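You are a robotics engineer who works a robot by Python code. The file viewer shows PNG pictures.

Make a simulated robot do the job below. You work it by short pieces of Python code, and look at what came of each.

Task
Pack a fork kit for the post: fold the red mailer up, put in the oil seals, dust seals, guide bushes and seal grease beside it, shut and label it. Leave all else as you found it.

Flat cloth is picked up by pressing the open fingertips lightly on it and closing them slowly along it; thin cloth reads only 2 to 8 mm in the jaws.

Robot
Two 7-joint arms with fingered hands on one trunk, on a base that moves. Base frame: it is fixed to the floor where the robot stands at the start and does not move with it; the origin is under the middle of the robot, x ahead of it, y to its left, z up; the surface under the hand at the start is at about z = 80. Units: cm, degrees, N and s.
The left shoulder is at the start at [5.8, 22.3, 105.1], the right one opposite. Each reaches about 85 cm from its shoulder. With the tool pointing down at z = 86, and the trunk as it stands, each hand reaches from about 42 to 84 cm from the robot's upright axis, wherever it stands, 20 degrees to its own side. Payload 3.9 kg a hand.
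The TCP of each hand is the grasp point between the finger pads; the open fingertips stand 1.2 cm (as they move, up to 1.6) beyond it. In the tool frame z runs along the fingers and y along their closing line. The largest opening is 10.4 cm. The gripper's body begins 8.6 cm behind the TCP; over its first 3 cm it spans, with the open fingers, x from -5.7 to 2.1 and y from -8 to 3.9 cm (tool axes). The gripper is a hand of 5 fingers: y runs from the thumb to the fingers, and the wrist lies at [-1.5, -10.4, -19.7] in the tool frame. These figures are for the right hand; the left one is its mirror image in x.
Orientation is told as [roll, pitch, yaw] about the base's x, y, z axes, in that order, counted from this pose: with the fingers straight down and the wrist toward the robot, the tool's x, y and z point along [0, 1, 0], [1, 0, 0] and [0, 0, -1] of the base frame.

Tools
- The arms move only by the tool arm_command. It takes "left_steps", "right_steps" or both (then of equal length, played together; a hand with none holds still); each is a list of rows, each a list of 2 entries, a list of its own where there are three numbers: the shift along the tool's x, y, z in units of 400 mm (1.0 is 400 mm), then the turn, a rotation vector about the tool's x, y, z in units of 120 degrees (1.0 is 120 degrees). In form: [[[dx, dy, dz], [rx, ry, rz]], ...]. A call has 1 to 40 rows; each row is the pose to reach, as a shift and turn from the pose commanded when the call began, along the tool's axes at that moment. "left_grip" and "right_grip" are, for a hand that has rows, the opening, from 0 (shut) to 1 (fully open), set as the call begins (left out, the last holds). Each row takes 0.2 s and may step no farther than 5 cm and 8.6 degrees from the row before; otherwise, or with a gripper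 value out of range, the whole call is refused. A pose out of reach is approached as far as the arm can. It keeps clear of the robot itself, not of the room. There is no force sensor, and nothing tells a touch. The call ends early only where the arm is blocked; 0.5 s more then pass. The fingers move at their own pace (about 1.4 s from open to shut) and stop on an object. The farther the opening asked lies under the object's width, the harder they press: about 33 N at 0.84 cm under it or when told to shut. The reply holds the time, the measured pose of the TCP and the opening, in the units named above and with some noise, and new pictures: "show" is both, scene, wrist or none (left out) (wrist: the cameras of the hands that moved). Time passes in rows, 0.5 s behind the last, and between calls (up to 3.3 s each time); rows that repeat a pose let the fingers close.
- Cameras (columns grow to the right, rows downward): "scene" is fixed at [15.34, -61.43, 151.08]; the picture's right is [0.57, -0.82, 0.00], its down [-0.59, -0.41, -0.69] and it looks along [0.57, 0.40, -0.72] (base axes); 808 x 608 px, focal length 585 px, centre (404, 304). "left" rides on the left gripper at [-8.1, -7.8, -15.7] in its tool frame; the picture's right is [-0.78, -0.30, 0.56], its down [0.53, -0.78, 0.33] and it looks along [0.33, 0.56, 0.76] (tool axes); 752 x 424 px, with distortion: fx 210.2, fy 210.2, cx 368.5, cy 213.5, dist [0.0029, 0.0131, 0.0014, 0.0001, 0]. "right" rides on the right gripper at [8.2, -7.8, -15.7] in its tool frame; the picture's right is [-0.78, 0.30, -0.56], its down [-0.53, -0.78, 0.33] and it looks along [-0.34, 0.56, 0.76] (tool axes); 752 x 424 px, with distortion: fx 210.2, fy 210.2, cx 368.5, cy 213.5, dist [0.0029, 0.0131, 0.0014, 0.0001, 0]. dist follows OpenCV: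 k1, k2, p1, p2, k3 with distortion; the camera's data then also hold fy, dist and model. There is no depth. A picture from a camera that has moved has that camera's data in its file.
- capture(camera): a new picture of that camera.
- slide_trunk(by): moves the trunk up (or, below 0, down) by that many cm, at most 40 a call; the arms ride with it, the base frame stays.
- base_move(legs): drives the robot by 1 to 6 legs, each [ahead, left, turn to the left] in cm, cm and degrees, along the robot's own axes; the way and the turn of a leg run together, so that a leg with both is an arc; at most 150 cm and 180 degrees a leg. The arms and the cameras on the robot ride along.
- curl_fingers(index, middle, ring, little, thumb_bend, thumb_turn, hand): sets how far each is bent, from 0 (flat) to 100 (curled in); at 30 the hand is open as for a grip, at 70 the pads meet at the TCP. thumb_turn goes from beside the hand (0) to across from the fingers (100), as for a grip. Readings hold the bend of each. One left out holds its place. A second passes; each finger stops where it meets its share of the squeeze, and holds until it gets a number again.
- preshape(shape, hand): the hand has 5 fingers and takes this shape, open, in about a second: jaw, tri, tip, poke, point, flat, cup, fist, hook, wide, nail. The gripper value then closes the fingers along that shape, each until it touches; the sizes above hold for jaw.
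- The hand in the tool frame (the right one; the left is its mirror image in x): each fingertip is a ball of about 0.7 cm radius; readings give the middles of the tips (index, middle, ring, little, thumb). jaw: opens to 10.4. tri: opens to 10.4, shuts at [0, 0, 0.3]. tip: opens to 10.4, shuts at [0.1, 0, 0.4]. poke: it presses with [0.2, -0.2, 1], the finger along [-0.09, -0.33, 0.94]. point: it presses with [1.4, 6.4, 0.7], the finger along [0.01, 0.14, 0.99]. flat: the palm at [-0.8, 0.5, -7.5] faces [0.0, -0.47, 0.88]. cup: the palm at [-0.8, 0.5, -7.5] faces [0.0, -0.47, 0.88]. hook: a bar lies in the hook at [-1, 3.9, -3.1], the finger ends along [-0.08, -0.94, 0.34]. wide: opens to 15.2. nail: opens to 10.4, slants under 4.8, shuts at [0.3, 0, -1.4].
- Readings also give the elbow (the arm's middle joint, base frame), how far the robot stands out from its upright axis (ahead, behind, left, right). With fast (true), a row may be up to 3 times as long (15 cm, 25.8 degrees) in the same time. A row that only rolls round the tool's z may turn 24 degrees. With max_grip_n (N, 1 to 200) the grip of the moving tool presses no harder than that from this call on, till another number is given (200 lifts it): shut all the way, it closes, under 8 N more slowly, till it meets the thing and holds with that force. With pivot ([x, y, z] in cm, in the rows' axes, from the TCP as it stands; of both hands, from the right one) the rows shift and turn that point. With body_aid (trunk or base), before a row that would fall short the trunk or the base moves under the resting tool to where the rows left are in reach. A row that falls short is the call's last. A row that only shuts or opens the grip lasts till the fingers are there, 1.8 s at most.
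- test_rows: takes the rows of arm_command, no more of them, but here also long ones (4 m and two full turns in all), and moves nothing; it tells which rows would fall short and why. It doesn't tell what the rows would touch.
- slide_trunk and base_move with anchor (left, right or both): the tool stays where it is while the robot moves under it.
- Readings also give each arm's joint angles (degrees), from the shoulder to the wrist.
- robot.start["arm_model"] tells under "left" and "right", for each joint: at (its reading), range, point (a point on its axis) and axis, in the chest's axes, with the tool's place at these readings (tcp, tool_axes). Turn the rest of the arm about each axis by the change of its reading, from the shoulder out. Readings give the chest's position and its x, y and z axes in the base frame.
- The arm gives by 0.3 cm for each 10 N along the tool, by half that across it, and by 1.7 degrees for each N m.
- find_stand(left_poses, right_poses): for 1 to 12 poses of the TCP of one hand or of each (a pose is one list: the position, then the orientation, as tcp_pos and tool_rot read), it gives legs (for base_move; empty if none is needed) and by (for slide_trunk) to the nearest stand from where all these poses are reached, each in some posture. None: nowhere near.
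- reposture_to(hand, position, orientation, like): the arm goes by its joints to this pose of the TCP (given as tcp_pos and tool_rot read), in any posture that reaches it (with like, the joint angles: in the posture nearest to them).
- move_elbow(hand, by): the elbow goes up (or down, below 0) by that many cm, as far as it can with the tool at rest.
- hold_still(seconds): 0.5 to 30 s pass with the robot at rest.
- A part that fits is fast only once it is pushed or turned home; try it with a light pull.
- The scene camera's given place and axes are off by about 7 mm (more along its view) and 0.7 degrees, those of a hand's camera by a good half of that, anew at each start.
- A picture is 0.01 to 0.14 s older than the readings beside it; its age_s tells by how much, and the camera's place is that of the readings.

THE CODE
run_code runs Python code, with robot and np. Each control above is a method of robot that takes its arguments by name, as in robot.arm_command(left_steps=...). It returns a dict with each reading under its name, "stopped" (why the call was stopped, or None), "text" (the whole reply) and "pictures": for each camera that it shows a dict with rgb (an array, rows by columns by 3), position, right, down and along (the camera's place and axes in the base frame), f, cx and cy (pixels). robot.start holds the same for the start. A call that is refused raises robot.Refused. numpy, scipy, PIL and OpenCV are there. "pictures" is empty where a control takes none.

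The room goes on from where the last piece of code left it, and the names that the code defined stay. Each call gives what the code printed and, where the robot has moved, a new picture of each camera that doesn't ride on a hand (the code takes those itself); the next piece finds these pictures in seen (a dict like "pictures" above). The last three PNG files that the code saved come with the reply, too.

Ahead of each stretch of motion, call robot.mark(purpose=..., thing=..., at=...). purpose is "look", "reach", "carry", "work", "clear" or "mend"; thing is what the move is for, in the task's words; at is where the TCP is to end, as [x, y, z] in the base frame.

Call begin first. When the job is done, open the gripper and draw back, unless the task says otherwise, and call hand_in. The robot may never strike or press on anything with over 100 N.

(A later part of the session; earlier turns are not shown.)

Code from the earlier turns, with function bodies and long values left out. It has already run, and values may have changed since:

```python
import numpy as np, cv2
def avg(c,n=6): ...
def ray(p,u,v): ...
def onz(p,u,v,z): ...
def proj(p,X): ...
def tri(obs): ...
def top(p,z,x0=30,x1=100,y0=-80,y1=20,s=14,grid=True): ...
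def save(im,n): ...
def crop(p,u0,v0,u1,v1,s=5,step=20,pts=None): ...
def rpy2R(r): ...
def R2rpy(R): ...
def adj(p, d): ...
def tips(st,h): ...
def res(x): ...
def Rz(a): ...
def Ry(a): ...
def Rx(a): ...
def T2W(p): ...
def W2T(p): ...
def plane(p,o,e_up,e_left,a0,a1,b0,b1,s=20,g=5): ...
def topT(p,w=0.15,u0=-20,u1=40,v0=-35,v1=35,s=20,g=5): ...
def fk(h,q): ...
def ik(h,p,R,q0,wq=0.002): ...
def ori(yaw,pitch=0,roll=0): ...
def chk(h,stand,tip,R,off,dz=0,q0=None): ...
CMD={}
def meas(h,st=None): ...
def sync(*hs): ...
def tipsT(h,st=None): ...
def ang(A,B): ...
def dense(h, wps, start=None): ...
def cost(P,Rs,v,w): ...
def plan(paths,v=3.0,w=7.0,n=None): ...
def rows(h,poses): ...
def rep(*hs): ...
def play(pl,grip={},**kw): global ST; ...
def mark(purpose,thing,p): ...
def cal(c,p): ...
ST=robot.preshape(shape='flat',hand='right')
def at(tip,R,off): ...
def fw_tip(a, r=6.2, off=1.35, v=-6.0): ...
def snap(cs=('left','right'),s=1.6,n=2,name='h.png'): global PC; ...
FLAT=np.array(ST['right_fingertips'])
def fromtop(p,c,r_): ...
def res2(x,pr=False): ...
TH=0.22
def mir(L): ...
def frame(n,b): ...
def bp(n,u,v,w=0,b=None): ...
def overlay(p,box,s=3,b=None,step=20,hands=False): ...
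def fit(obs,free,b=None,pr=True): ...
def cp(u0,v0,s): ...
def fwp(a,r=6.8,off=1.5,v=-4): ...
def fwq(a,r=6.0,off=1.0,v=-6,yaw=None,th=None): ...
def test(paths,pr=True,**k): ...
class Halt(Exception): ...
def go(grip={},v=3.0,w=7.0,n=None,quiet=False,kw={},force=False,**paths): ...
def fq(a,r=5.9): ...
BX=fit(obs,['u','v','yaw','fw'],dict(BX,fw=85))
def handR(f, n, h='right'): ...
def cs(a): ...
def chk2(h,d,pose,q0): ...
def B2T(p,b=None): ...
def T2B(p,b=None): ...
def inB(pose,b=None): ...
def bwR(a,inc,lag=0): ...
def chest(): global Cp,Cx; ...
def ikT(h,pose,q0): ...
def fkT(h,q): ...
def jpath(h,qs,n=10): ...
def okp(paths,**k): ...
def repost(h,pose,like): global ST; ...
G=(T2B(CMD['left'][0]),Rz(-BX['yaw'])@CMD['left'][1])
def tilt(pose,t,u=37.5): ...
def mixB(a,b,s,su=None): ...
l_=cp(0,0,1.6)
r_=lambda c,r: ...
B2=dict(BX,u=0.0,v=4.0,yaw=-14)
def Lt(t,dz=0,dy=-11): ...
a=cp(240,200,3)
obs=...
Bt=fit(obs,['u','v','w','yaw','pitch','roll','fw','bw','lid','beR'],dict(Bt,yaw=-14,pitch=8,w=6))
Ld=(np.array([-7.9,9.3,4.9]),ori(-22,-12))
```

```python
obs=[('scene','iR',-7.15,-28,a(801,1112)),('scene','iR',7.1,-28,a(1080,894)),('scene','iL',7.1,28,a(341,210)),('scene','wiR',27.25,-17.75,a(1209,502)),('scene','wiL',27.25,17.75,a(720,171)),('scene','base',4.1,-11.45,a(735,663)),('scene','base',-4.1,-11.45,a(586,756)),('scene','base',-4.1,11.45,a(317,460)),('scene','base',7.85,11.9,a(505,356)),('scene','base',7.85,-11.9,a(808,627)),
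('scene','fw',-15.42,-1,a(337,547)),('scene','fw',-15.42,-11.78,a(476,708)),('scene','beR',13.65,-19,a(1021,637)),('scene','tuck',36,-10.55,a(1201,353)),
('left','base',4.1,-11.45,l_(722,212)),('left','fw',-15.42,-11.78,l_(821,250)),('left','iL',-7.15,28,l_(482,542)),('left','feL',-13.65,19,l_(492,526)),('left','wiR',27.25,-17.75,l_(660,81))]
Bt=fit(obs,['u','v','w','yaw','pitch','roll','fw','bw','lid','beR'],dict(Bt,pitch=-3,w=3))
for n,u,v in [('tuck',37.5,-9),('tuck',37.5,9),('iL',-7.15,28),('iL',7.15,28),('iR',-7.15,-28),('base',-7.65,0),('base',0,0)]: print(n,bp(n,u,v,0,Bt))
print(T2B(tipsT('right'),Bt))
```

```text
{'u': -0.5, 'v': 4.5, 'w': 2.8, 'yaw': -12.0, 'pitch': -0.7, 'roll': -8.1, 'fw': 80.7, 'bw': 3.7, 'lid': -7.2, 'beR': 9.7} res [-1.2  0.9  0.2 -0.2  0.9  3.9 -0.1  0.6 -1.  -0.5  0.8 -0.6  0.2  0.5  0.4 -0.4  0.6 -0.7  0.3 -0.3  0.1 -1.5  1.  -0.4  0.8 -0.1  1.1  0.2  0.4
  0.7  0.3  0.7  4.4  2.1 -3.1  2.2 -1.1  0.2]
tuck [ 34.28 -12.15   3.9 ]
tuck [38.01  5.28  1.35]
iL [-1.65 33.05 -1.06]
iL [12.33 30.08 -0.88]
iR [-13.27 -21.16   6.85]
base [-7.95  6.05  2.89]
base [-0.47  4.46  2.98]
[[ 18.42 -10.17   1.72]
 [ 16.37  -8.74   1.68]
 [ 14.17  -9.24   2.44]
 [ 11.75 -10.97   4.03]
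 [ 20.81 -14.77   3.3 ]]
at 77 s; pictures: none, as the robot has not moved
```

```python
BX.update(u=-0.5,v=4.3,yaw=-12.2,w=0,pitch=0,roll=0,fw=83,bw=20)
H1=inB(([-0.6,-1.5,0.8],ori(0,0)))
mark('work','red mailer (hold the base down)',H1[0])
go(left=[inB(([-2.5,0,11.5],ori(0,-2))),inB(([-0.6,-1.5,6],ori(0,0))),H1],v=2.2)
mark('work','red mailer back wall',CMD['right'][0])
ST=robot.curl_fingers(index=22,middle=22,ring=22,little=18,hand='right')
rep();print(ST['right_fingertips'],ST['right_bend']);print(T2B(tipsT('right')))
snap()
save(overlay(PC['scene'],(240,200,720,608),b=dict(BX,bw=32)),'a.png')
```

```text
left tcp [-1.11  2.93  1.83] rpy [  0.2  -1.5 -12.3] err [ 0.29 -0.03  1.03] 1.5 open 8.77 q [ 55  25 -72 105  24 -79  61] elbow [-22.  35.  18.]
left tcp [-1.17  2.96  1.51] rpy [  0.4  -1.1 -12. ] err [ 0.24 -0.    0.71] 1.2 open 8.89 q [ 55  25 -72 105  24 -79  61] elbow [-22.  35.  17.]
right tcp [ 14.51 -12.85  11.16] rpy [-163.8   55.5   80.4] err [-0.21 -0.08  0.17] 1.0 open 4.23 q [ 44  27 -35  53 132 -59  92] elbow [-25. -35.  15.]
[[0.65, 7.03, -0.33], [-1.07, 7.27, 0.09], [-2.92, 6.78, -0.22], [-4.67, 7.62, -3.61], [4.12, 5.71, -4.67]] [22.0, 22.0, 24.0, 0.0, 33.0, 8.0]
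[[ 18.67 -10.     5.08]
 [ 17.09  -9.21   5.39]
 [ 15.24  -9.39   5.91]
 [ 12.7  -11.31   3.65]
 [ 21.01 -14.88   3.26]]
at 82 s; pictures: scene, h.png, a.png
```

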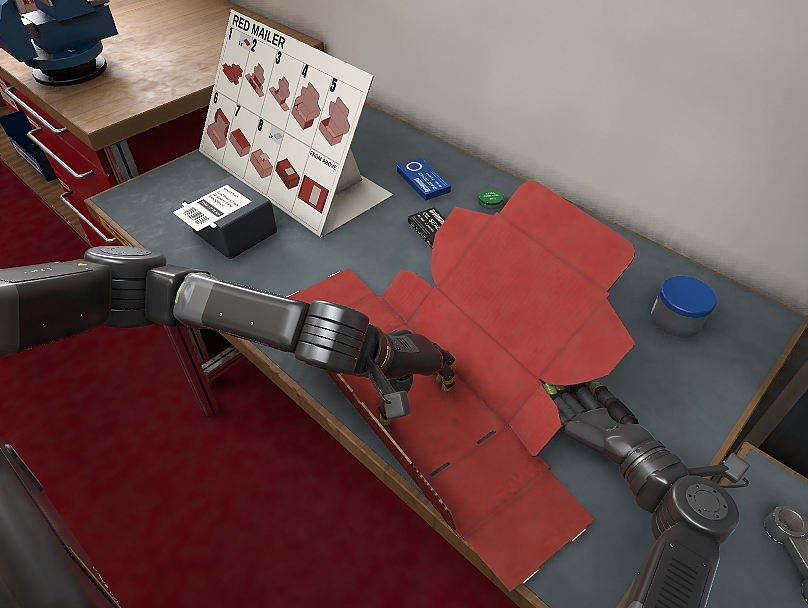

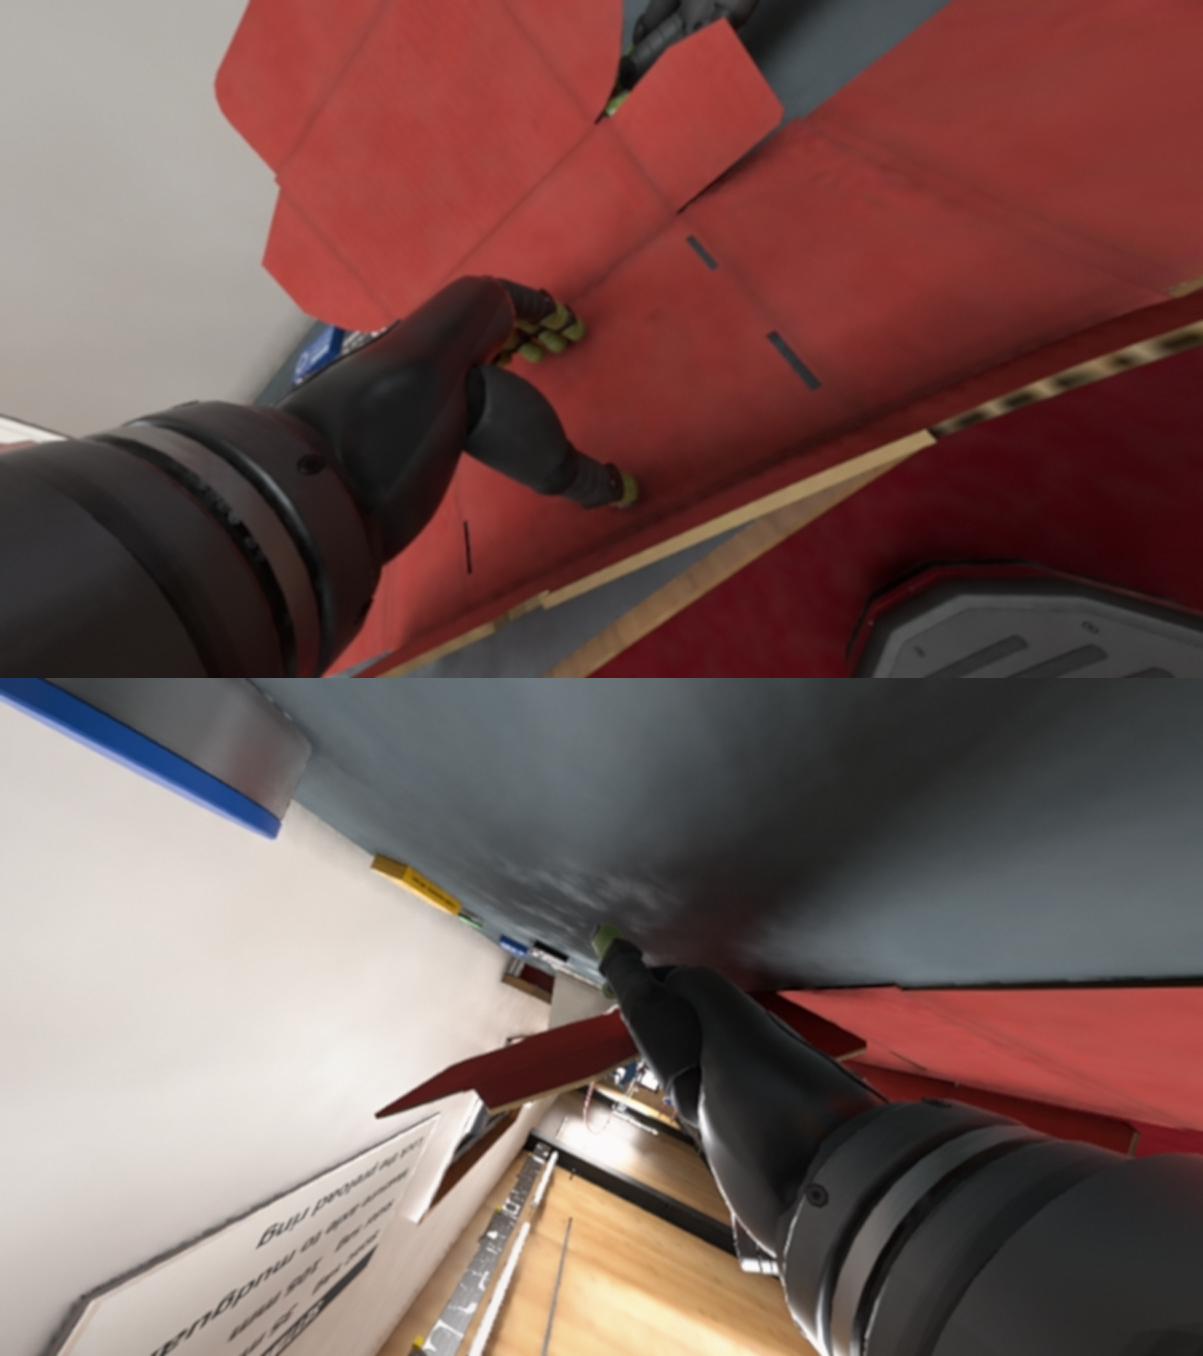

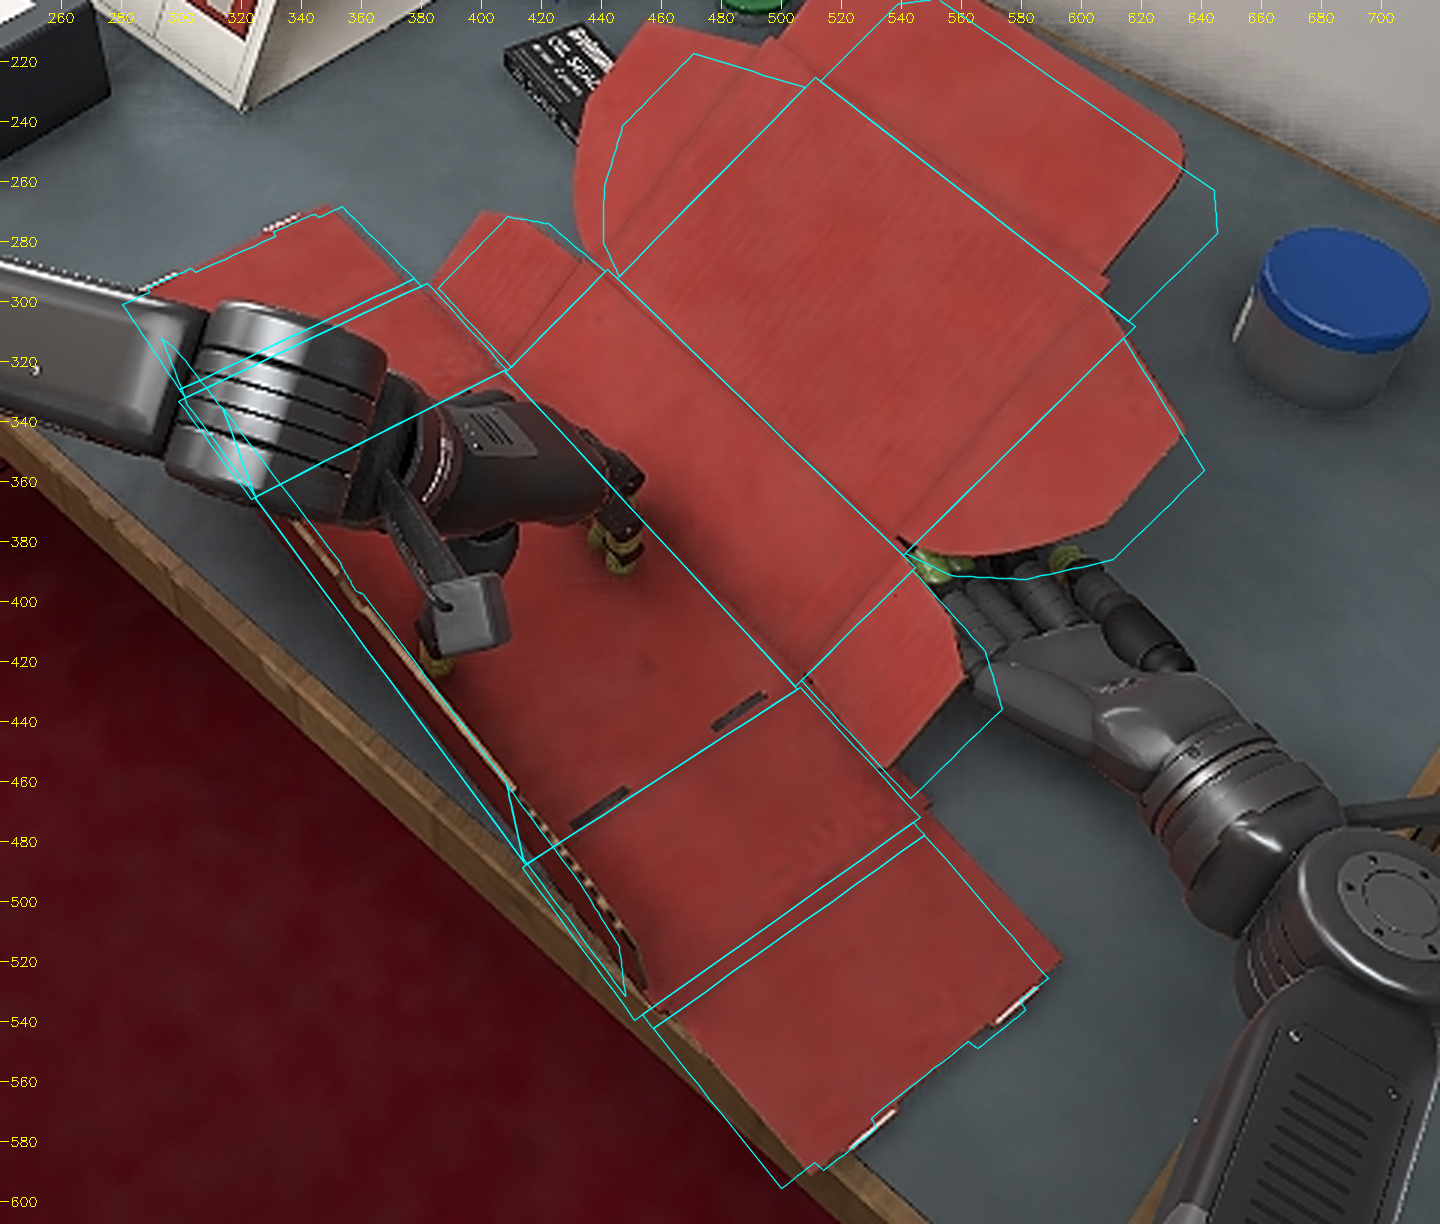

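```python
obs=[('scene','iR',-7.15,-28,a(806,1168)),('scene','iR',7.1,-28,a(1063,959)),('scene','iL',7.1,28,a(330,205)),('scene','wiR',27.25,-17.75,a(1185,429)),('scene','wiL',27.25,17.75,a(645,22)),('scene','base',4.1,-11.45,a(739,711)),('scene','base',-4.1,-11.45,a(599,807)),('scene','bw',15.45,-11,a(900,539)),
('scene','fw',-15.42,-11.78,a(513,788)),('scene','beR',13.65,-19,a(963,679)),('scene','beL',13.65,19,a(483,211)),
('left','base',4.1,-11.45,l_(702,252)),('left','base',-4.1,-11.45,l_(793,360)),('left','fw',-15.42,-11.78,l_(928,433)),('left','beR',13.65,-19,l_(725,17)),('left','bw',15.45,-11,l_(599,122)),('left','wiL',27.25,17.75,l_(262,264))]
BX=fit(obs,['u','v','yaw','fw','bw','lid','beR','oR'],dict(BX,bw=38))
print(T2B(tipsT('right')),R2rpy(Rz(-BX['yaw'])@CMD['right'][1]),R2rpy(Rz(-9)@bwR(0,11,10)))
RING=np.array([-2.9,6.9,-0.25])
def bwp(a,r,inc,lag,yaw=-8,v=-9.2,off=.95):
    c,s=cs(a);return inB(at([7.65+r*c+off*s,v,TH+r*s-off*c],Rz(yaw)@bwR(a,inc,lag),RING))
arc=[bwp(50,9.3,9,45,-10),bwp(65,9.0,4,35),bwp(80,8.6,0,27),bwp(95,8.2,0,22)]
mark('work','red mailer back wall',arc[-1][0])
go(right=arc,v=1.3,w=6);rep('left');print(T2B(tipsT('right')),ST['right_bend'])
snap()
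save(overlay(PC['scene'],(240,150,720,608),b=dict(BX,bw=92)),'a.png')
```

```text
{'u': -0.3, 'v': 4.4, 'yaw': -10.4, 'fw': 81.1, 'bw': 42.5, 'lid': -0.3, 'beR': 20.5, 'oR': 1.0} res [ 0.   1.  -0.5 -1.7 -0.4  1.1  0.4  0.4  2.1 -0.5 -0.7 -0.6 -1.  -0.3 -1.9 -0.8  0.7 -2.   3.4 -0.4  1.2 -1.  -0.7  0.1  0.1  1.5  0.6 -0.2  0.1
 -1.9 -2.8  1.2 -0.4 -0.7]
[[ 18.15 -10.72   5.08]
 [ 16.6   -9.88   5.39]
 [ 14.74 -10.     5.91]
 [ 12.14 -11.84   3.65]
 [ 20.33 -15.68   3.26]] [-162.44   54.9    91.91] [-162.44   54.9    93.56]
right tcp [ 0.65 -9.35 13.33] rpy [102.   11.5  27.7] err [ 0.11 -0.07  0.61] 0.5 open 4.22 q [ 31  26 -22  71 124 -69  17] elbow [-31. -35.  11.]
left tcp [-1.28  3.07  1.44] rpy [  0.5  -0.9 -12.3] err [0.13 0.11 0.64] 1.0 open 8.9 q [ 55  25 -72 105  24 -79  60] elbow [-22.  35.  17.]
[[  9.19  -9.39  12.48]
 [  8.66  -8.84  10.87]
 [  8.26  -9.15   9.09]
 [  7.99 -11.18   7.53]
 [ 11.63 -13.79  15.19]] [22.0, 22.0, 22.0, 25.0, 33.0, 13.0]
at 86 s; pictures: scene, h.png, a.png
```

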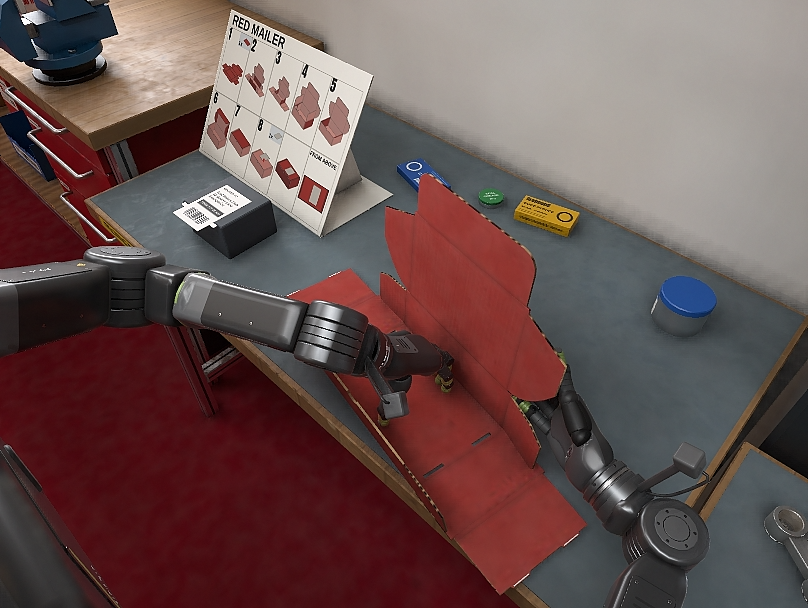

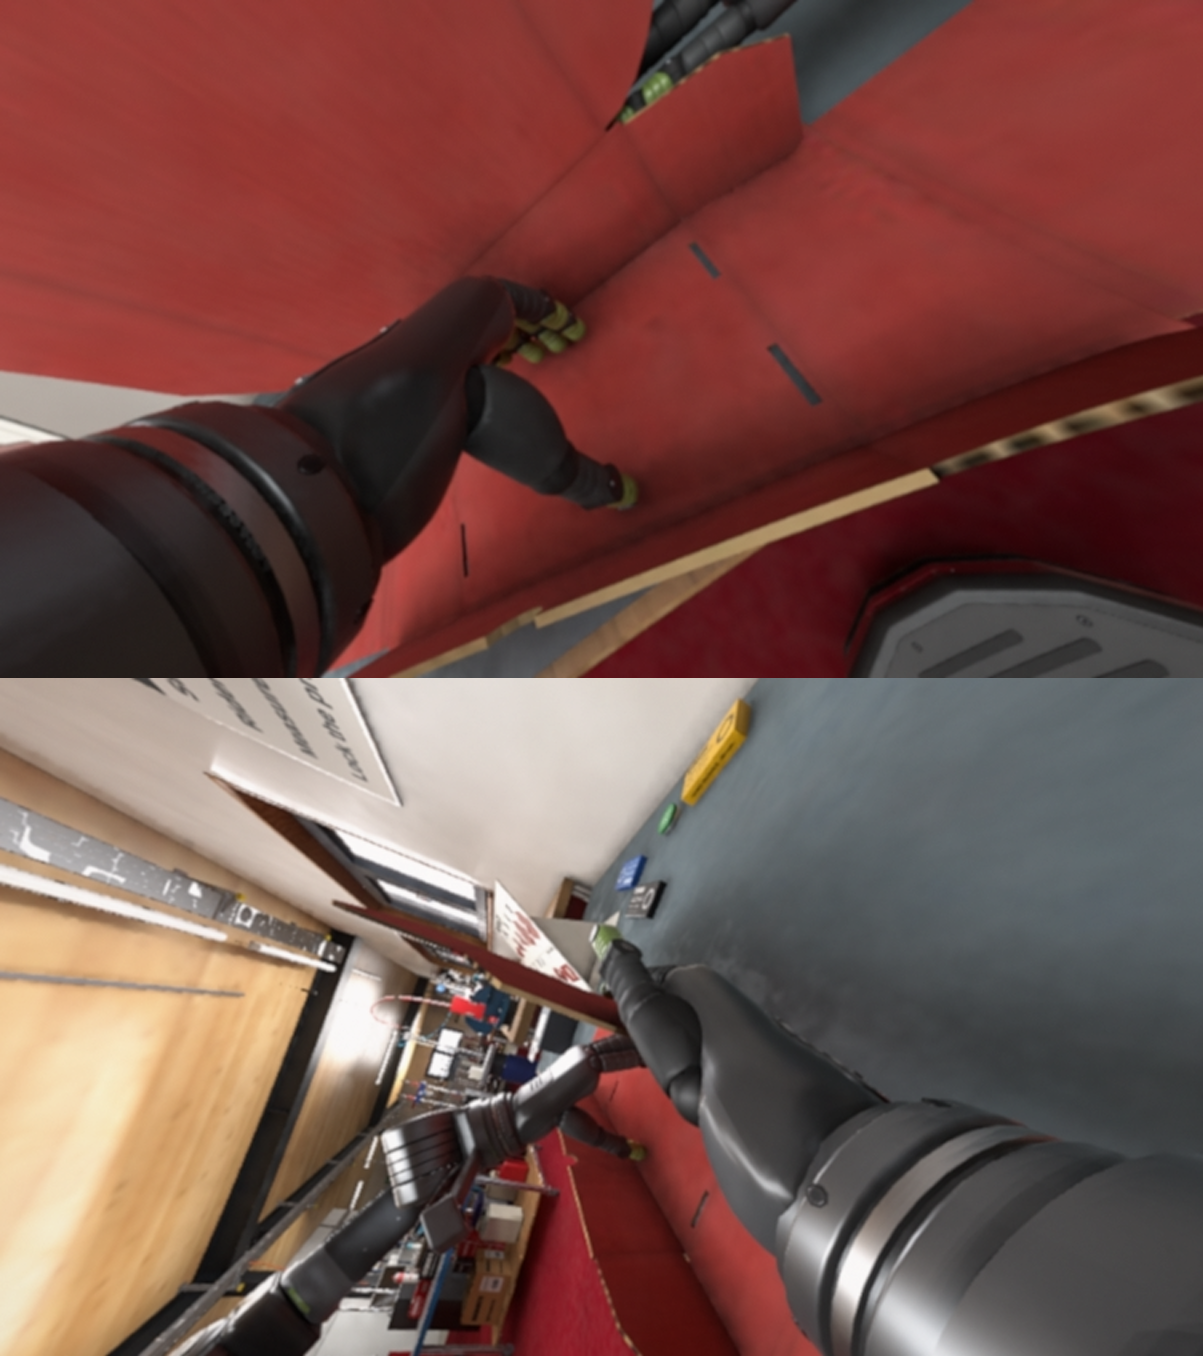

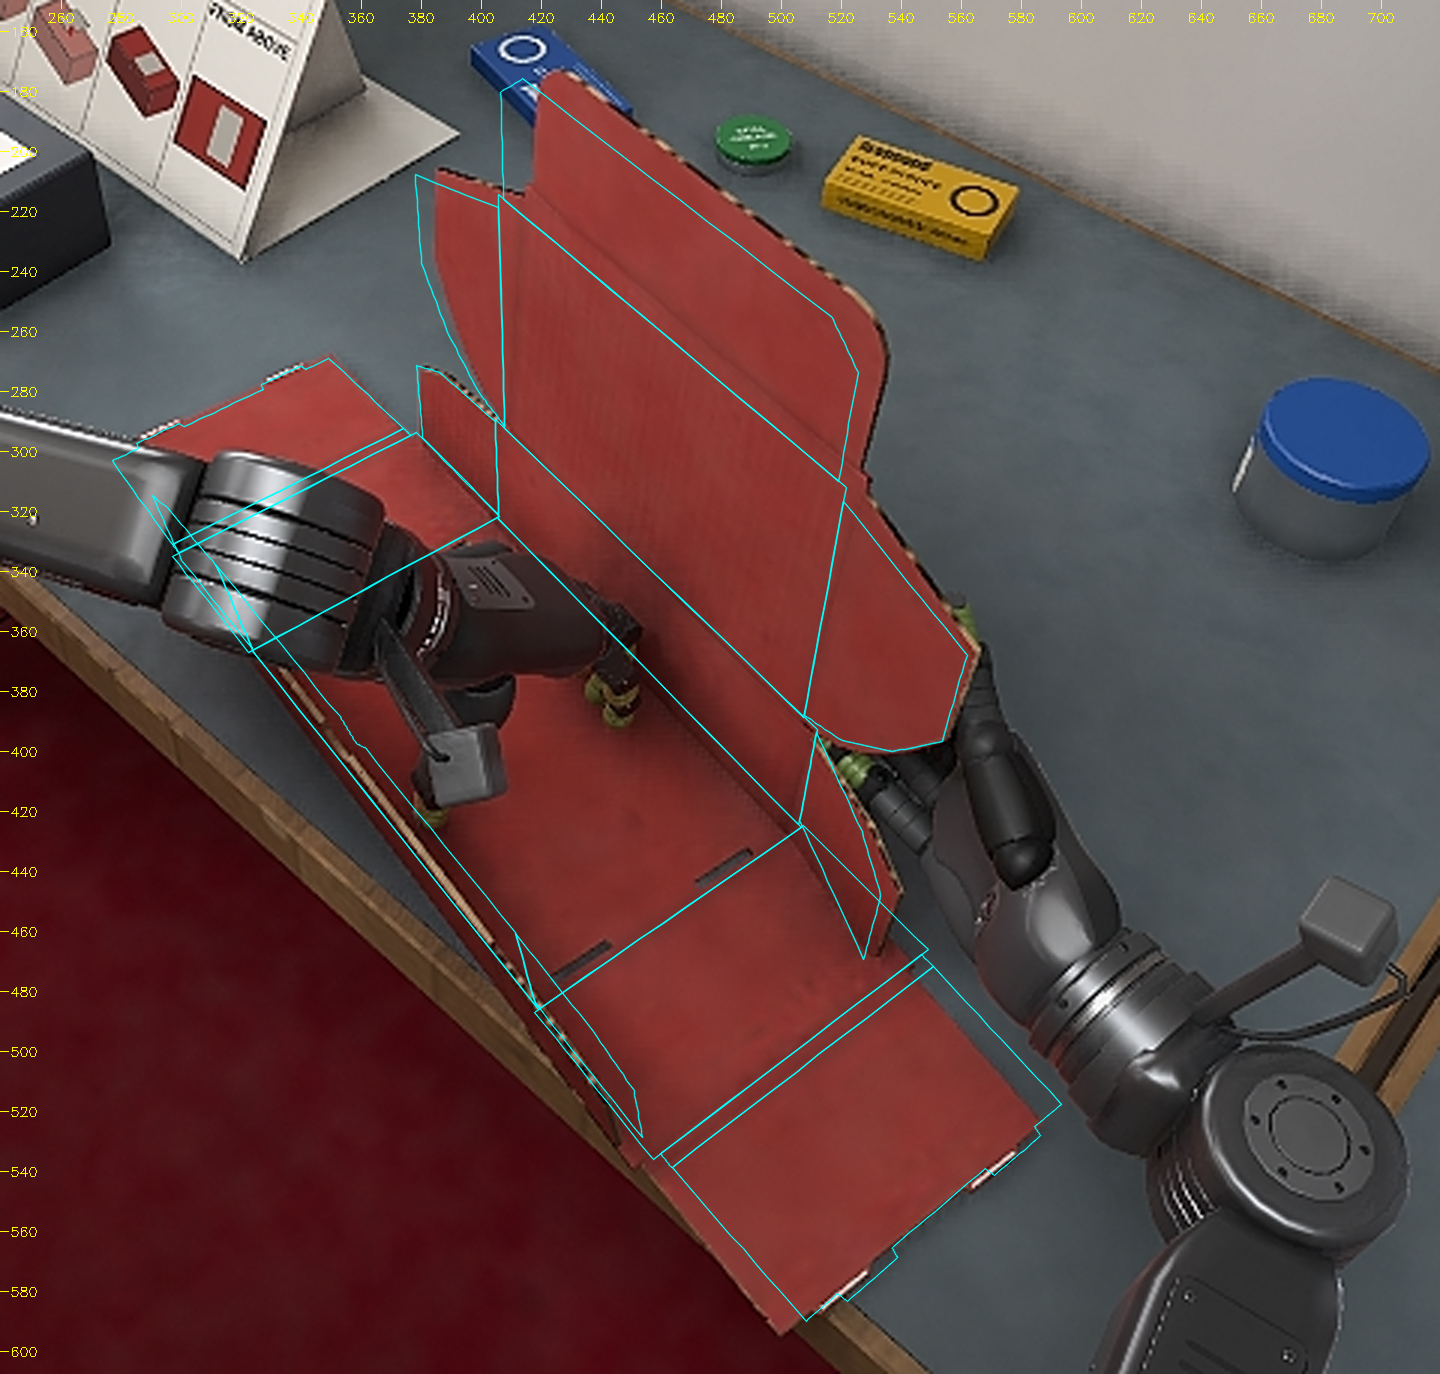

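```python
BX.update(u=-0.45,v=4.3,yaw=-12.6,bw=55,lid=0,beR=10,oR=0,fw=80)
def bwp(a,r,inc,lag,yaw=-8,v=-9.2,off=.95,dn=0):
    c,s=cs(a);return inB(at([7.65+r*c+off*s,v,TH+r*s-off*c],Rx(-dn)@Rz(yaw)@bwR(a,inc,lag),RING))
back=[bwp(80,8.7,0,24,dn=3),bwp(62,8.7,0,22,dn=7),bwp(46,7.6,0,15,dn=10,off=1.2)]
arc2=[bwp(60,6.3,0,14,dn=11),bwp(80,6.2,0,14,dn=12),bwp(100,6.1,0,14,dn=12),bwp(120,6.0,0,14,dn=12),bwp(141,6.0,0,14,dn=12)]
WR=np.array([-1.5,-10.4,-19.7]);CAMR=np.array([8.2,-7.8,-15.7])
for p,R in back+arc2: print(T2B(p+R@WR),T2B(p+R@CAMR),T2B(p+R@np.array([-5.5,3,-8])),T2B(p+R@FLAT[4]))
H2=inB(([-8.3,-7,0.6],ori(0,0)))
Lh=[inB(([-0.6,-1.5,8.5],ori(0,0))),inB(([-4,-4,10.5],ori(0,0))),inB(([-8.6,-7,7],ori(0,0))),H2]
test(dict(right=back+arc2));test(dict(left=Lh))
mark('clear','red mailer back wall',back[-1][0])
go(right=back,v=1.8)
mark('work','red mailer (hold the base down)',H2[0])
go(left=Lh,grip=dict(left=1.0),v=2.4)
snap()
save(overlay(PC['scene'],(240,150,720,608)),'a.png')
```

```text
[  8.5  -35.17  10.29] [ 13.71 -30.74  18.67] [  9.75 -17.65   5.38] [ 15.23 -13.7   13.42]
[ 10.99 -35.06  10.36] [ 18.36 -30.56  16.86] [ 11.19 -17.72   4.72] [ 18.73 -13.71  10.83]
[ 12.14 -34.92   8.8 ] [ 20.52 -30.42  13.94] [ 11.83 -17.76   2.63] [ 20.3  -13.76   7.39]
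[ 10.05 -34.75  10.12] [ 16.67 -29.58  16.92] [ 10.63 -17.95   3.07] [ 17.45 -13.28   9.55]
[  7.98 -34.5   12.21] [ 11.65 -28.47  20.4 ] [  9.93 -18.1    4.49] [ 13.93 -12.58  12.49]
[  5.51 -34.32  13.05] [  5.85 -27.73  21.61] [  8.89 -18.1    5.44] [  9.64 -12.01  13.96]
[  2.92 -34.15  13.  ] [ -0.02 -27.25  20.79] [  7.63 -18.     5.97] [  5.12 -11.56  13.89]
[  0.34 -34.    12.08] [ -5.58 -27.09  17.93] [  6.14 -17.78   6.11] [  0.62 -11.29  12.25]
21 rows: every row is in reach
10 rows: every row is in reach
right tcp [  9.35 -11.02  11.42] rpy [131.6  45.3  37.1] err [-0.13 -0.03  0.02] 0.3 open 4.22 q [ 41  25 -28  54 125 -67  53] elbow [-26. -35.  13.]
left tcp [-9.89 -0.68  1.16] rpy [  0.4  -1.4 -12.8] err [0.19 0.04 0.56] 1.5 open 10.21 q [ 52  21 -80 117  17 -90  72] elbow [-23.  33.  16.]
at 91 s; pictures: scene, h.png, a.png
```

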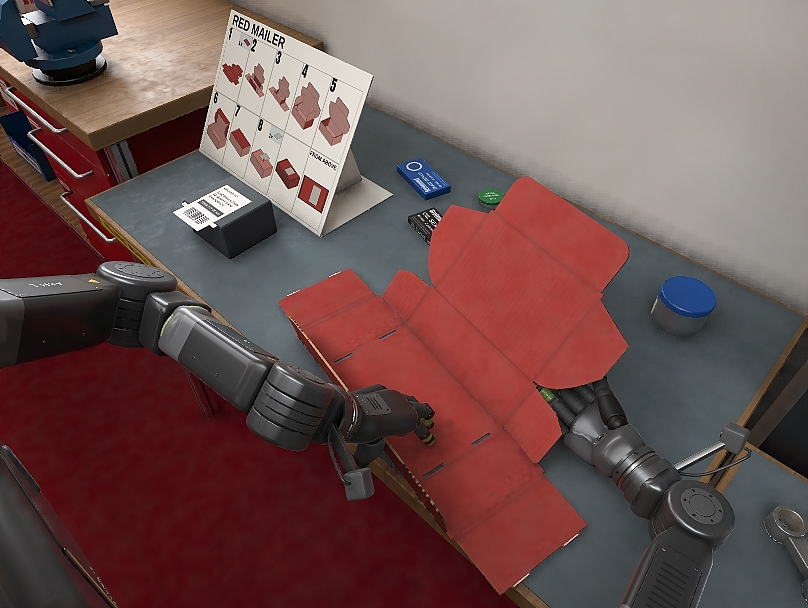

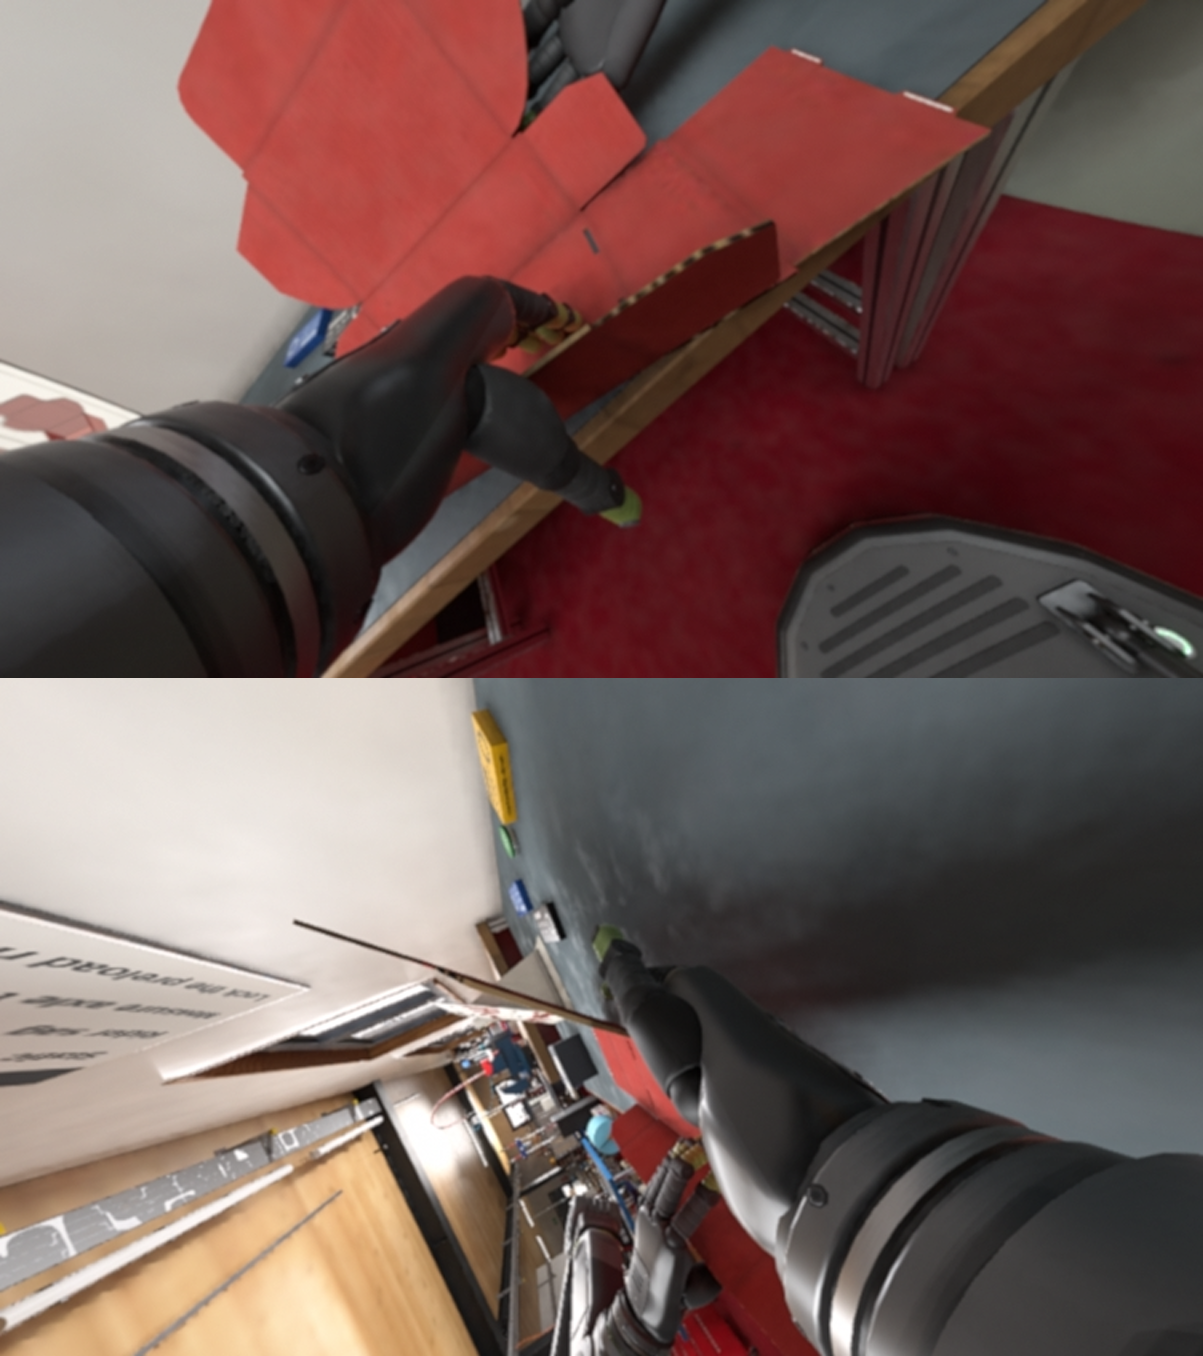

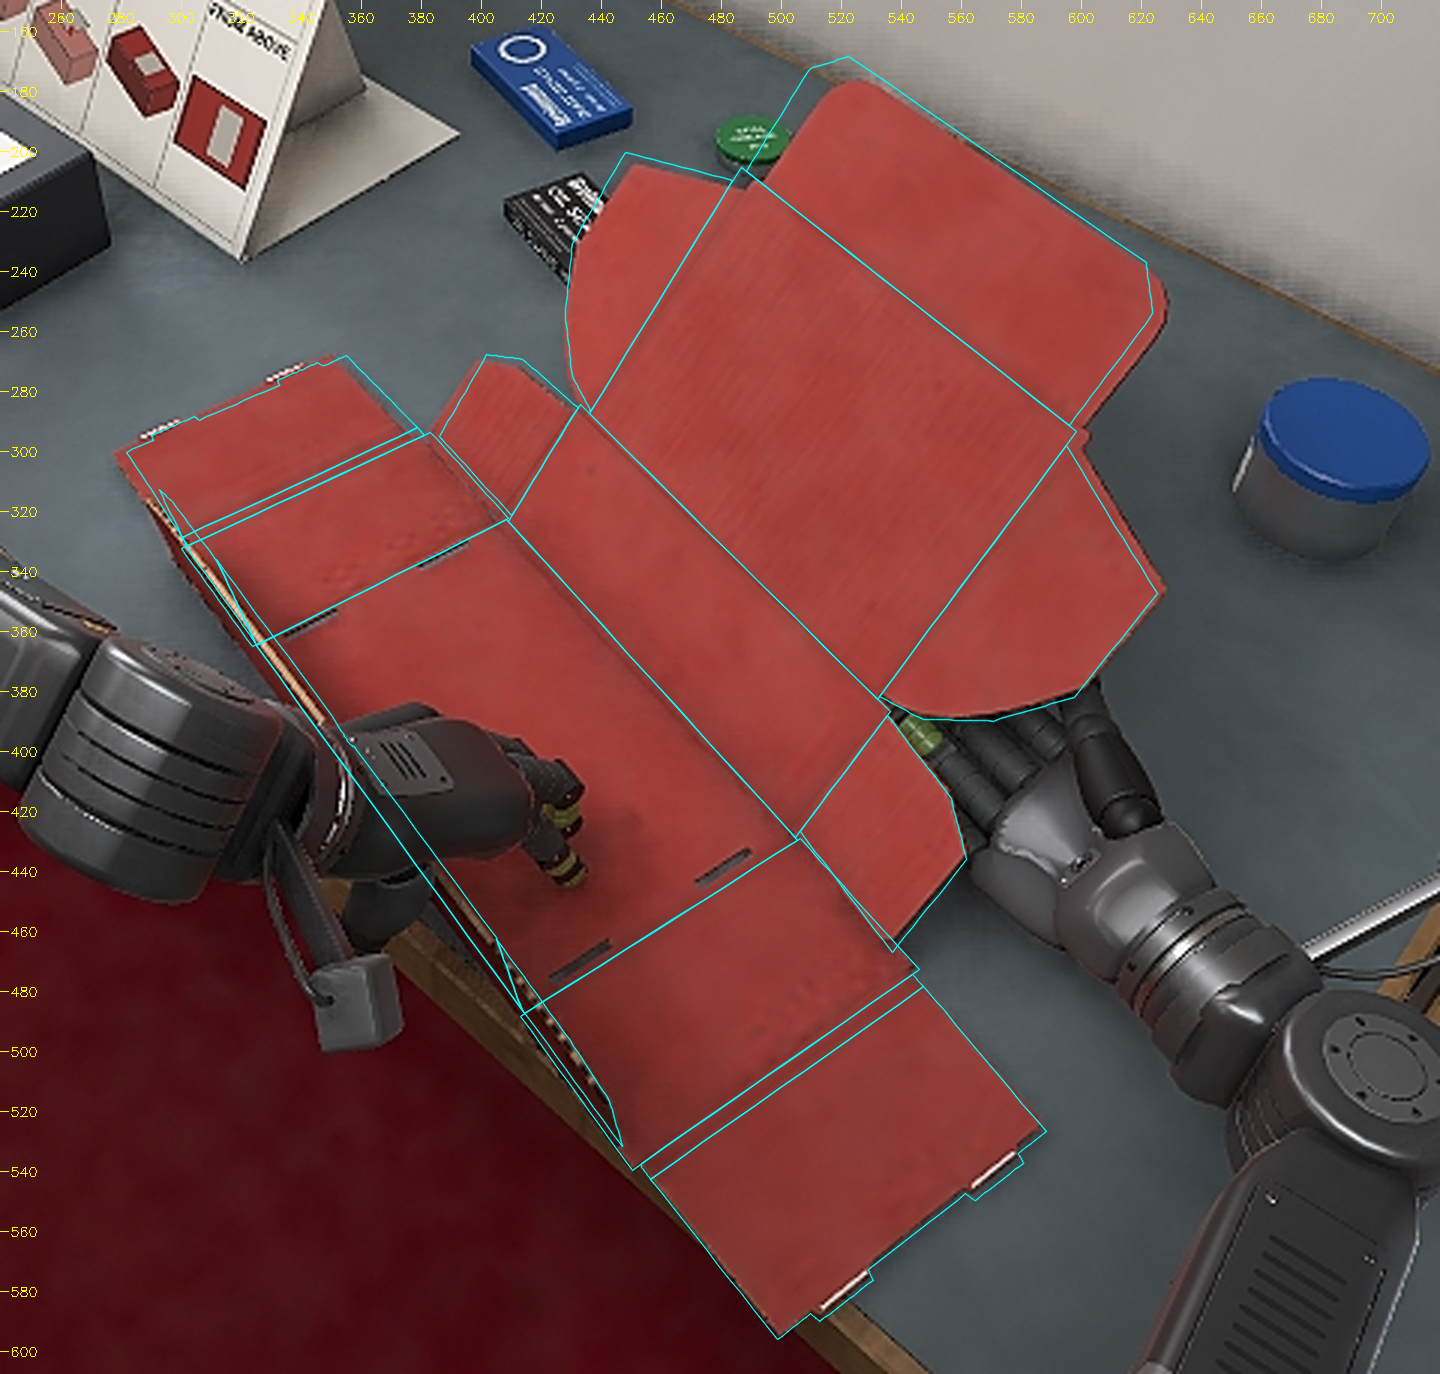

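```python
BX.update(u=-0.6,v=4.35,yaw=-12.1,bw=51,fw=78.5)
go(left=[inB(([-8.15,-7.05,0.35],ori(-.5,0)))],n=1)
arc2=[bwp(60,6.3,0,14,dn=11),bwp(80,6.2,0,14,dn=12),bwp(100,6.1,0,14,dn=12),bwp(120,6.0,0,14,dn=10)]
mark('work','red mailer back wall',bwp(145,6.0,0,16,dn=8)[0])
go(right=arc2,v=1.3,w=6);rep('left');print(T2B(tipsT('right')),ST['right_bend'])
snap(n=1)
save(overlay(PC['scene'],(240,200,720,608),b=dict(BX,bw=118)),'a.png')
```

```text
left tcp [-9.85 -0.72  1.33] rpy [  0.3  -1.9 -12.7] err [0.19 0.11 0.98] 1.9 open 10.36 q [ 52  21 -80 117  16 -90  72] elbow [-23.  33.  16.]
right tcp [-4.03 -8.08  8.46] rpy [70.5 -6.2 26.8] err [ 0.02 -0.11  0.52] 1.3 open 4.22 q [ 25  33 -24  88 111 -60  -3] elbow [-34. -39.  10.]
left tcp [-9.8  -0.85  1.31] rpy [  0.3  -2.3 -12.8] err [ 0.24 -0.01  0.96] 2.3 open 10.4 q [ 52  21 -80 117  16 -90  72] elbow [-23.  33.  16.]
[[  4.69  -8.6    9.94]
 [  5.11  -8.43   8.09]
 [  5.7   -9.3    6.6 ]
 [  5.94 -11.55   5.64]
 [  5.11 -12.03  14.49]] [22.0, 22.0, 22.0, 29.0, 33.0, 14.0]
at 95 s; pictures: scene, h.png, a.png
```

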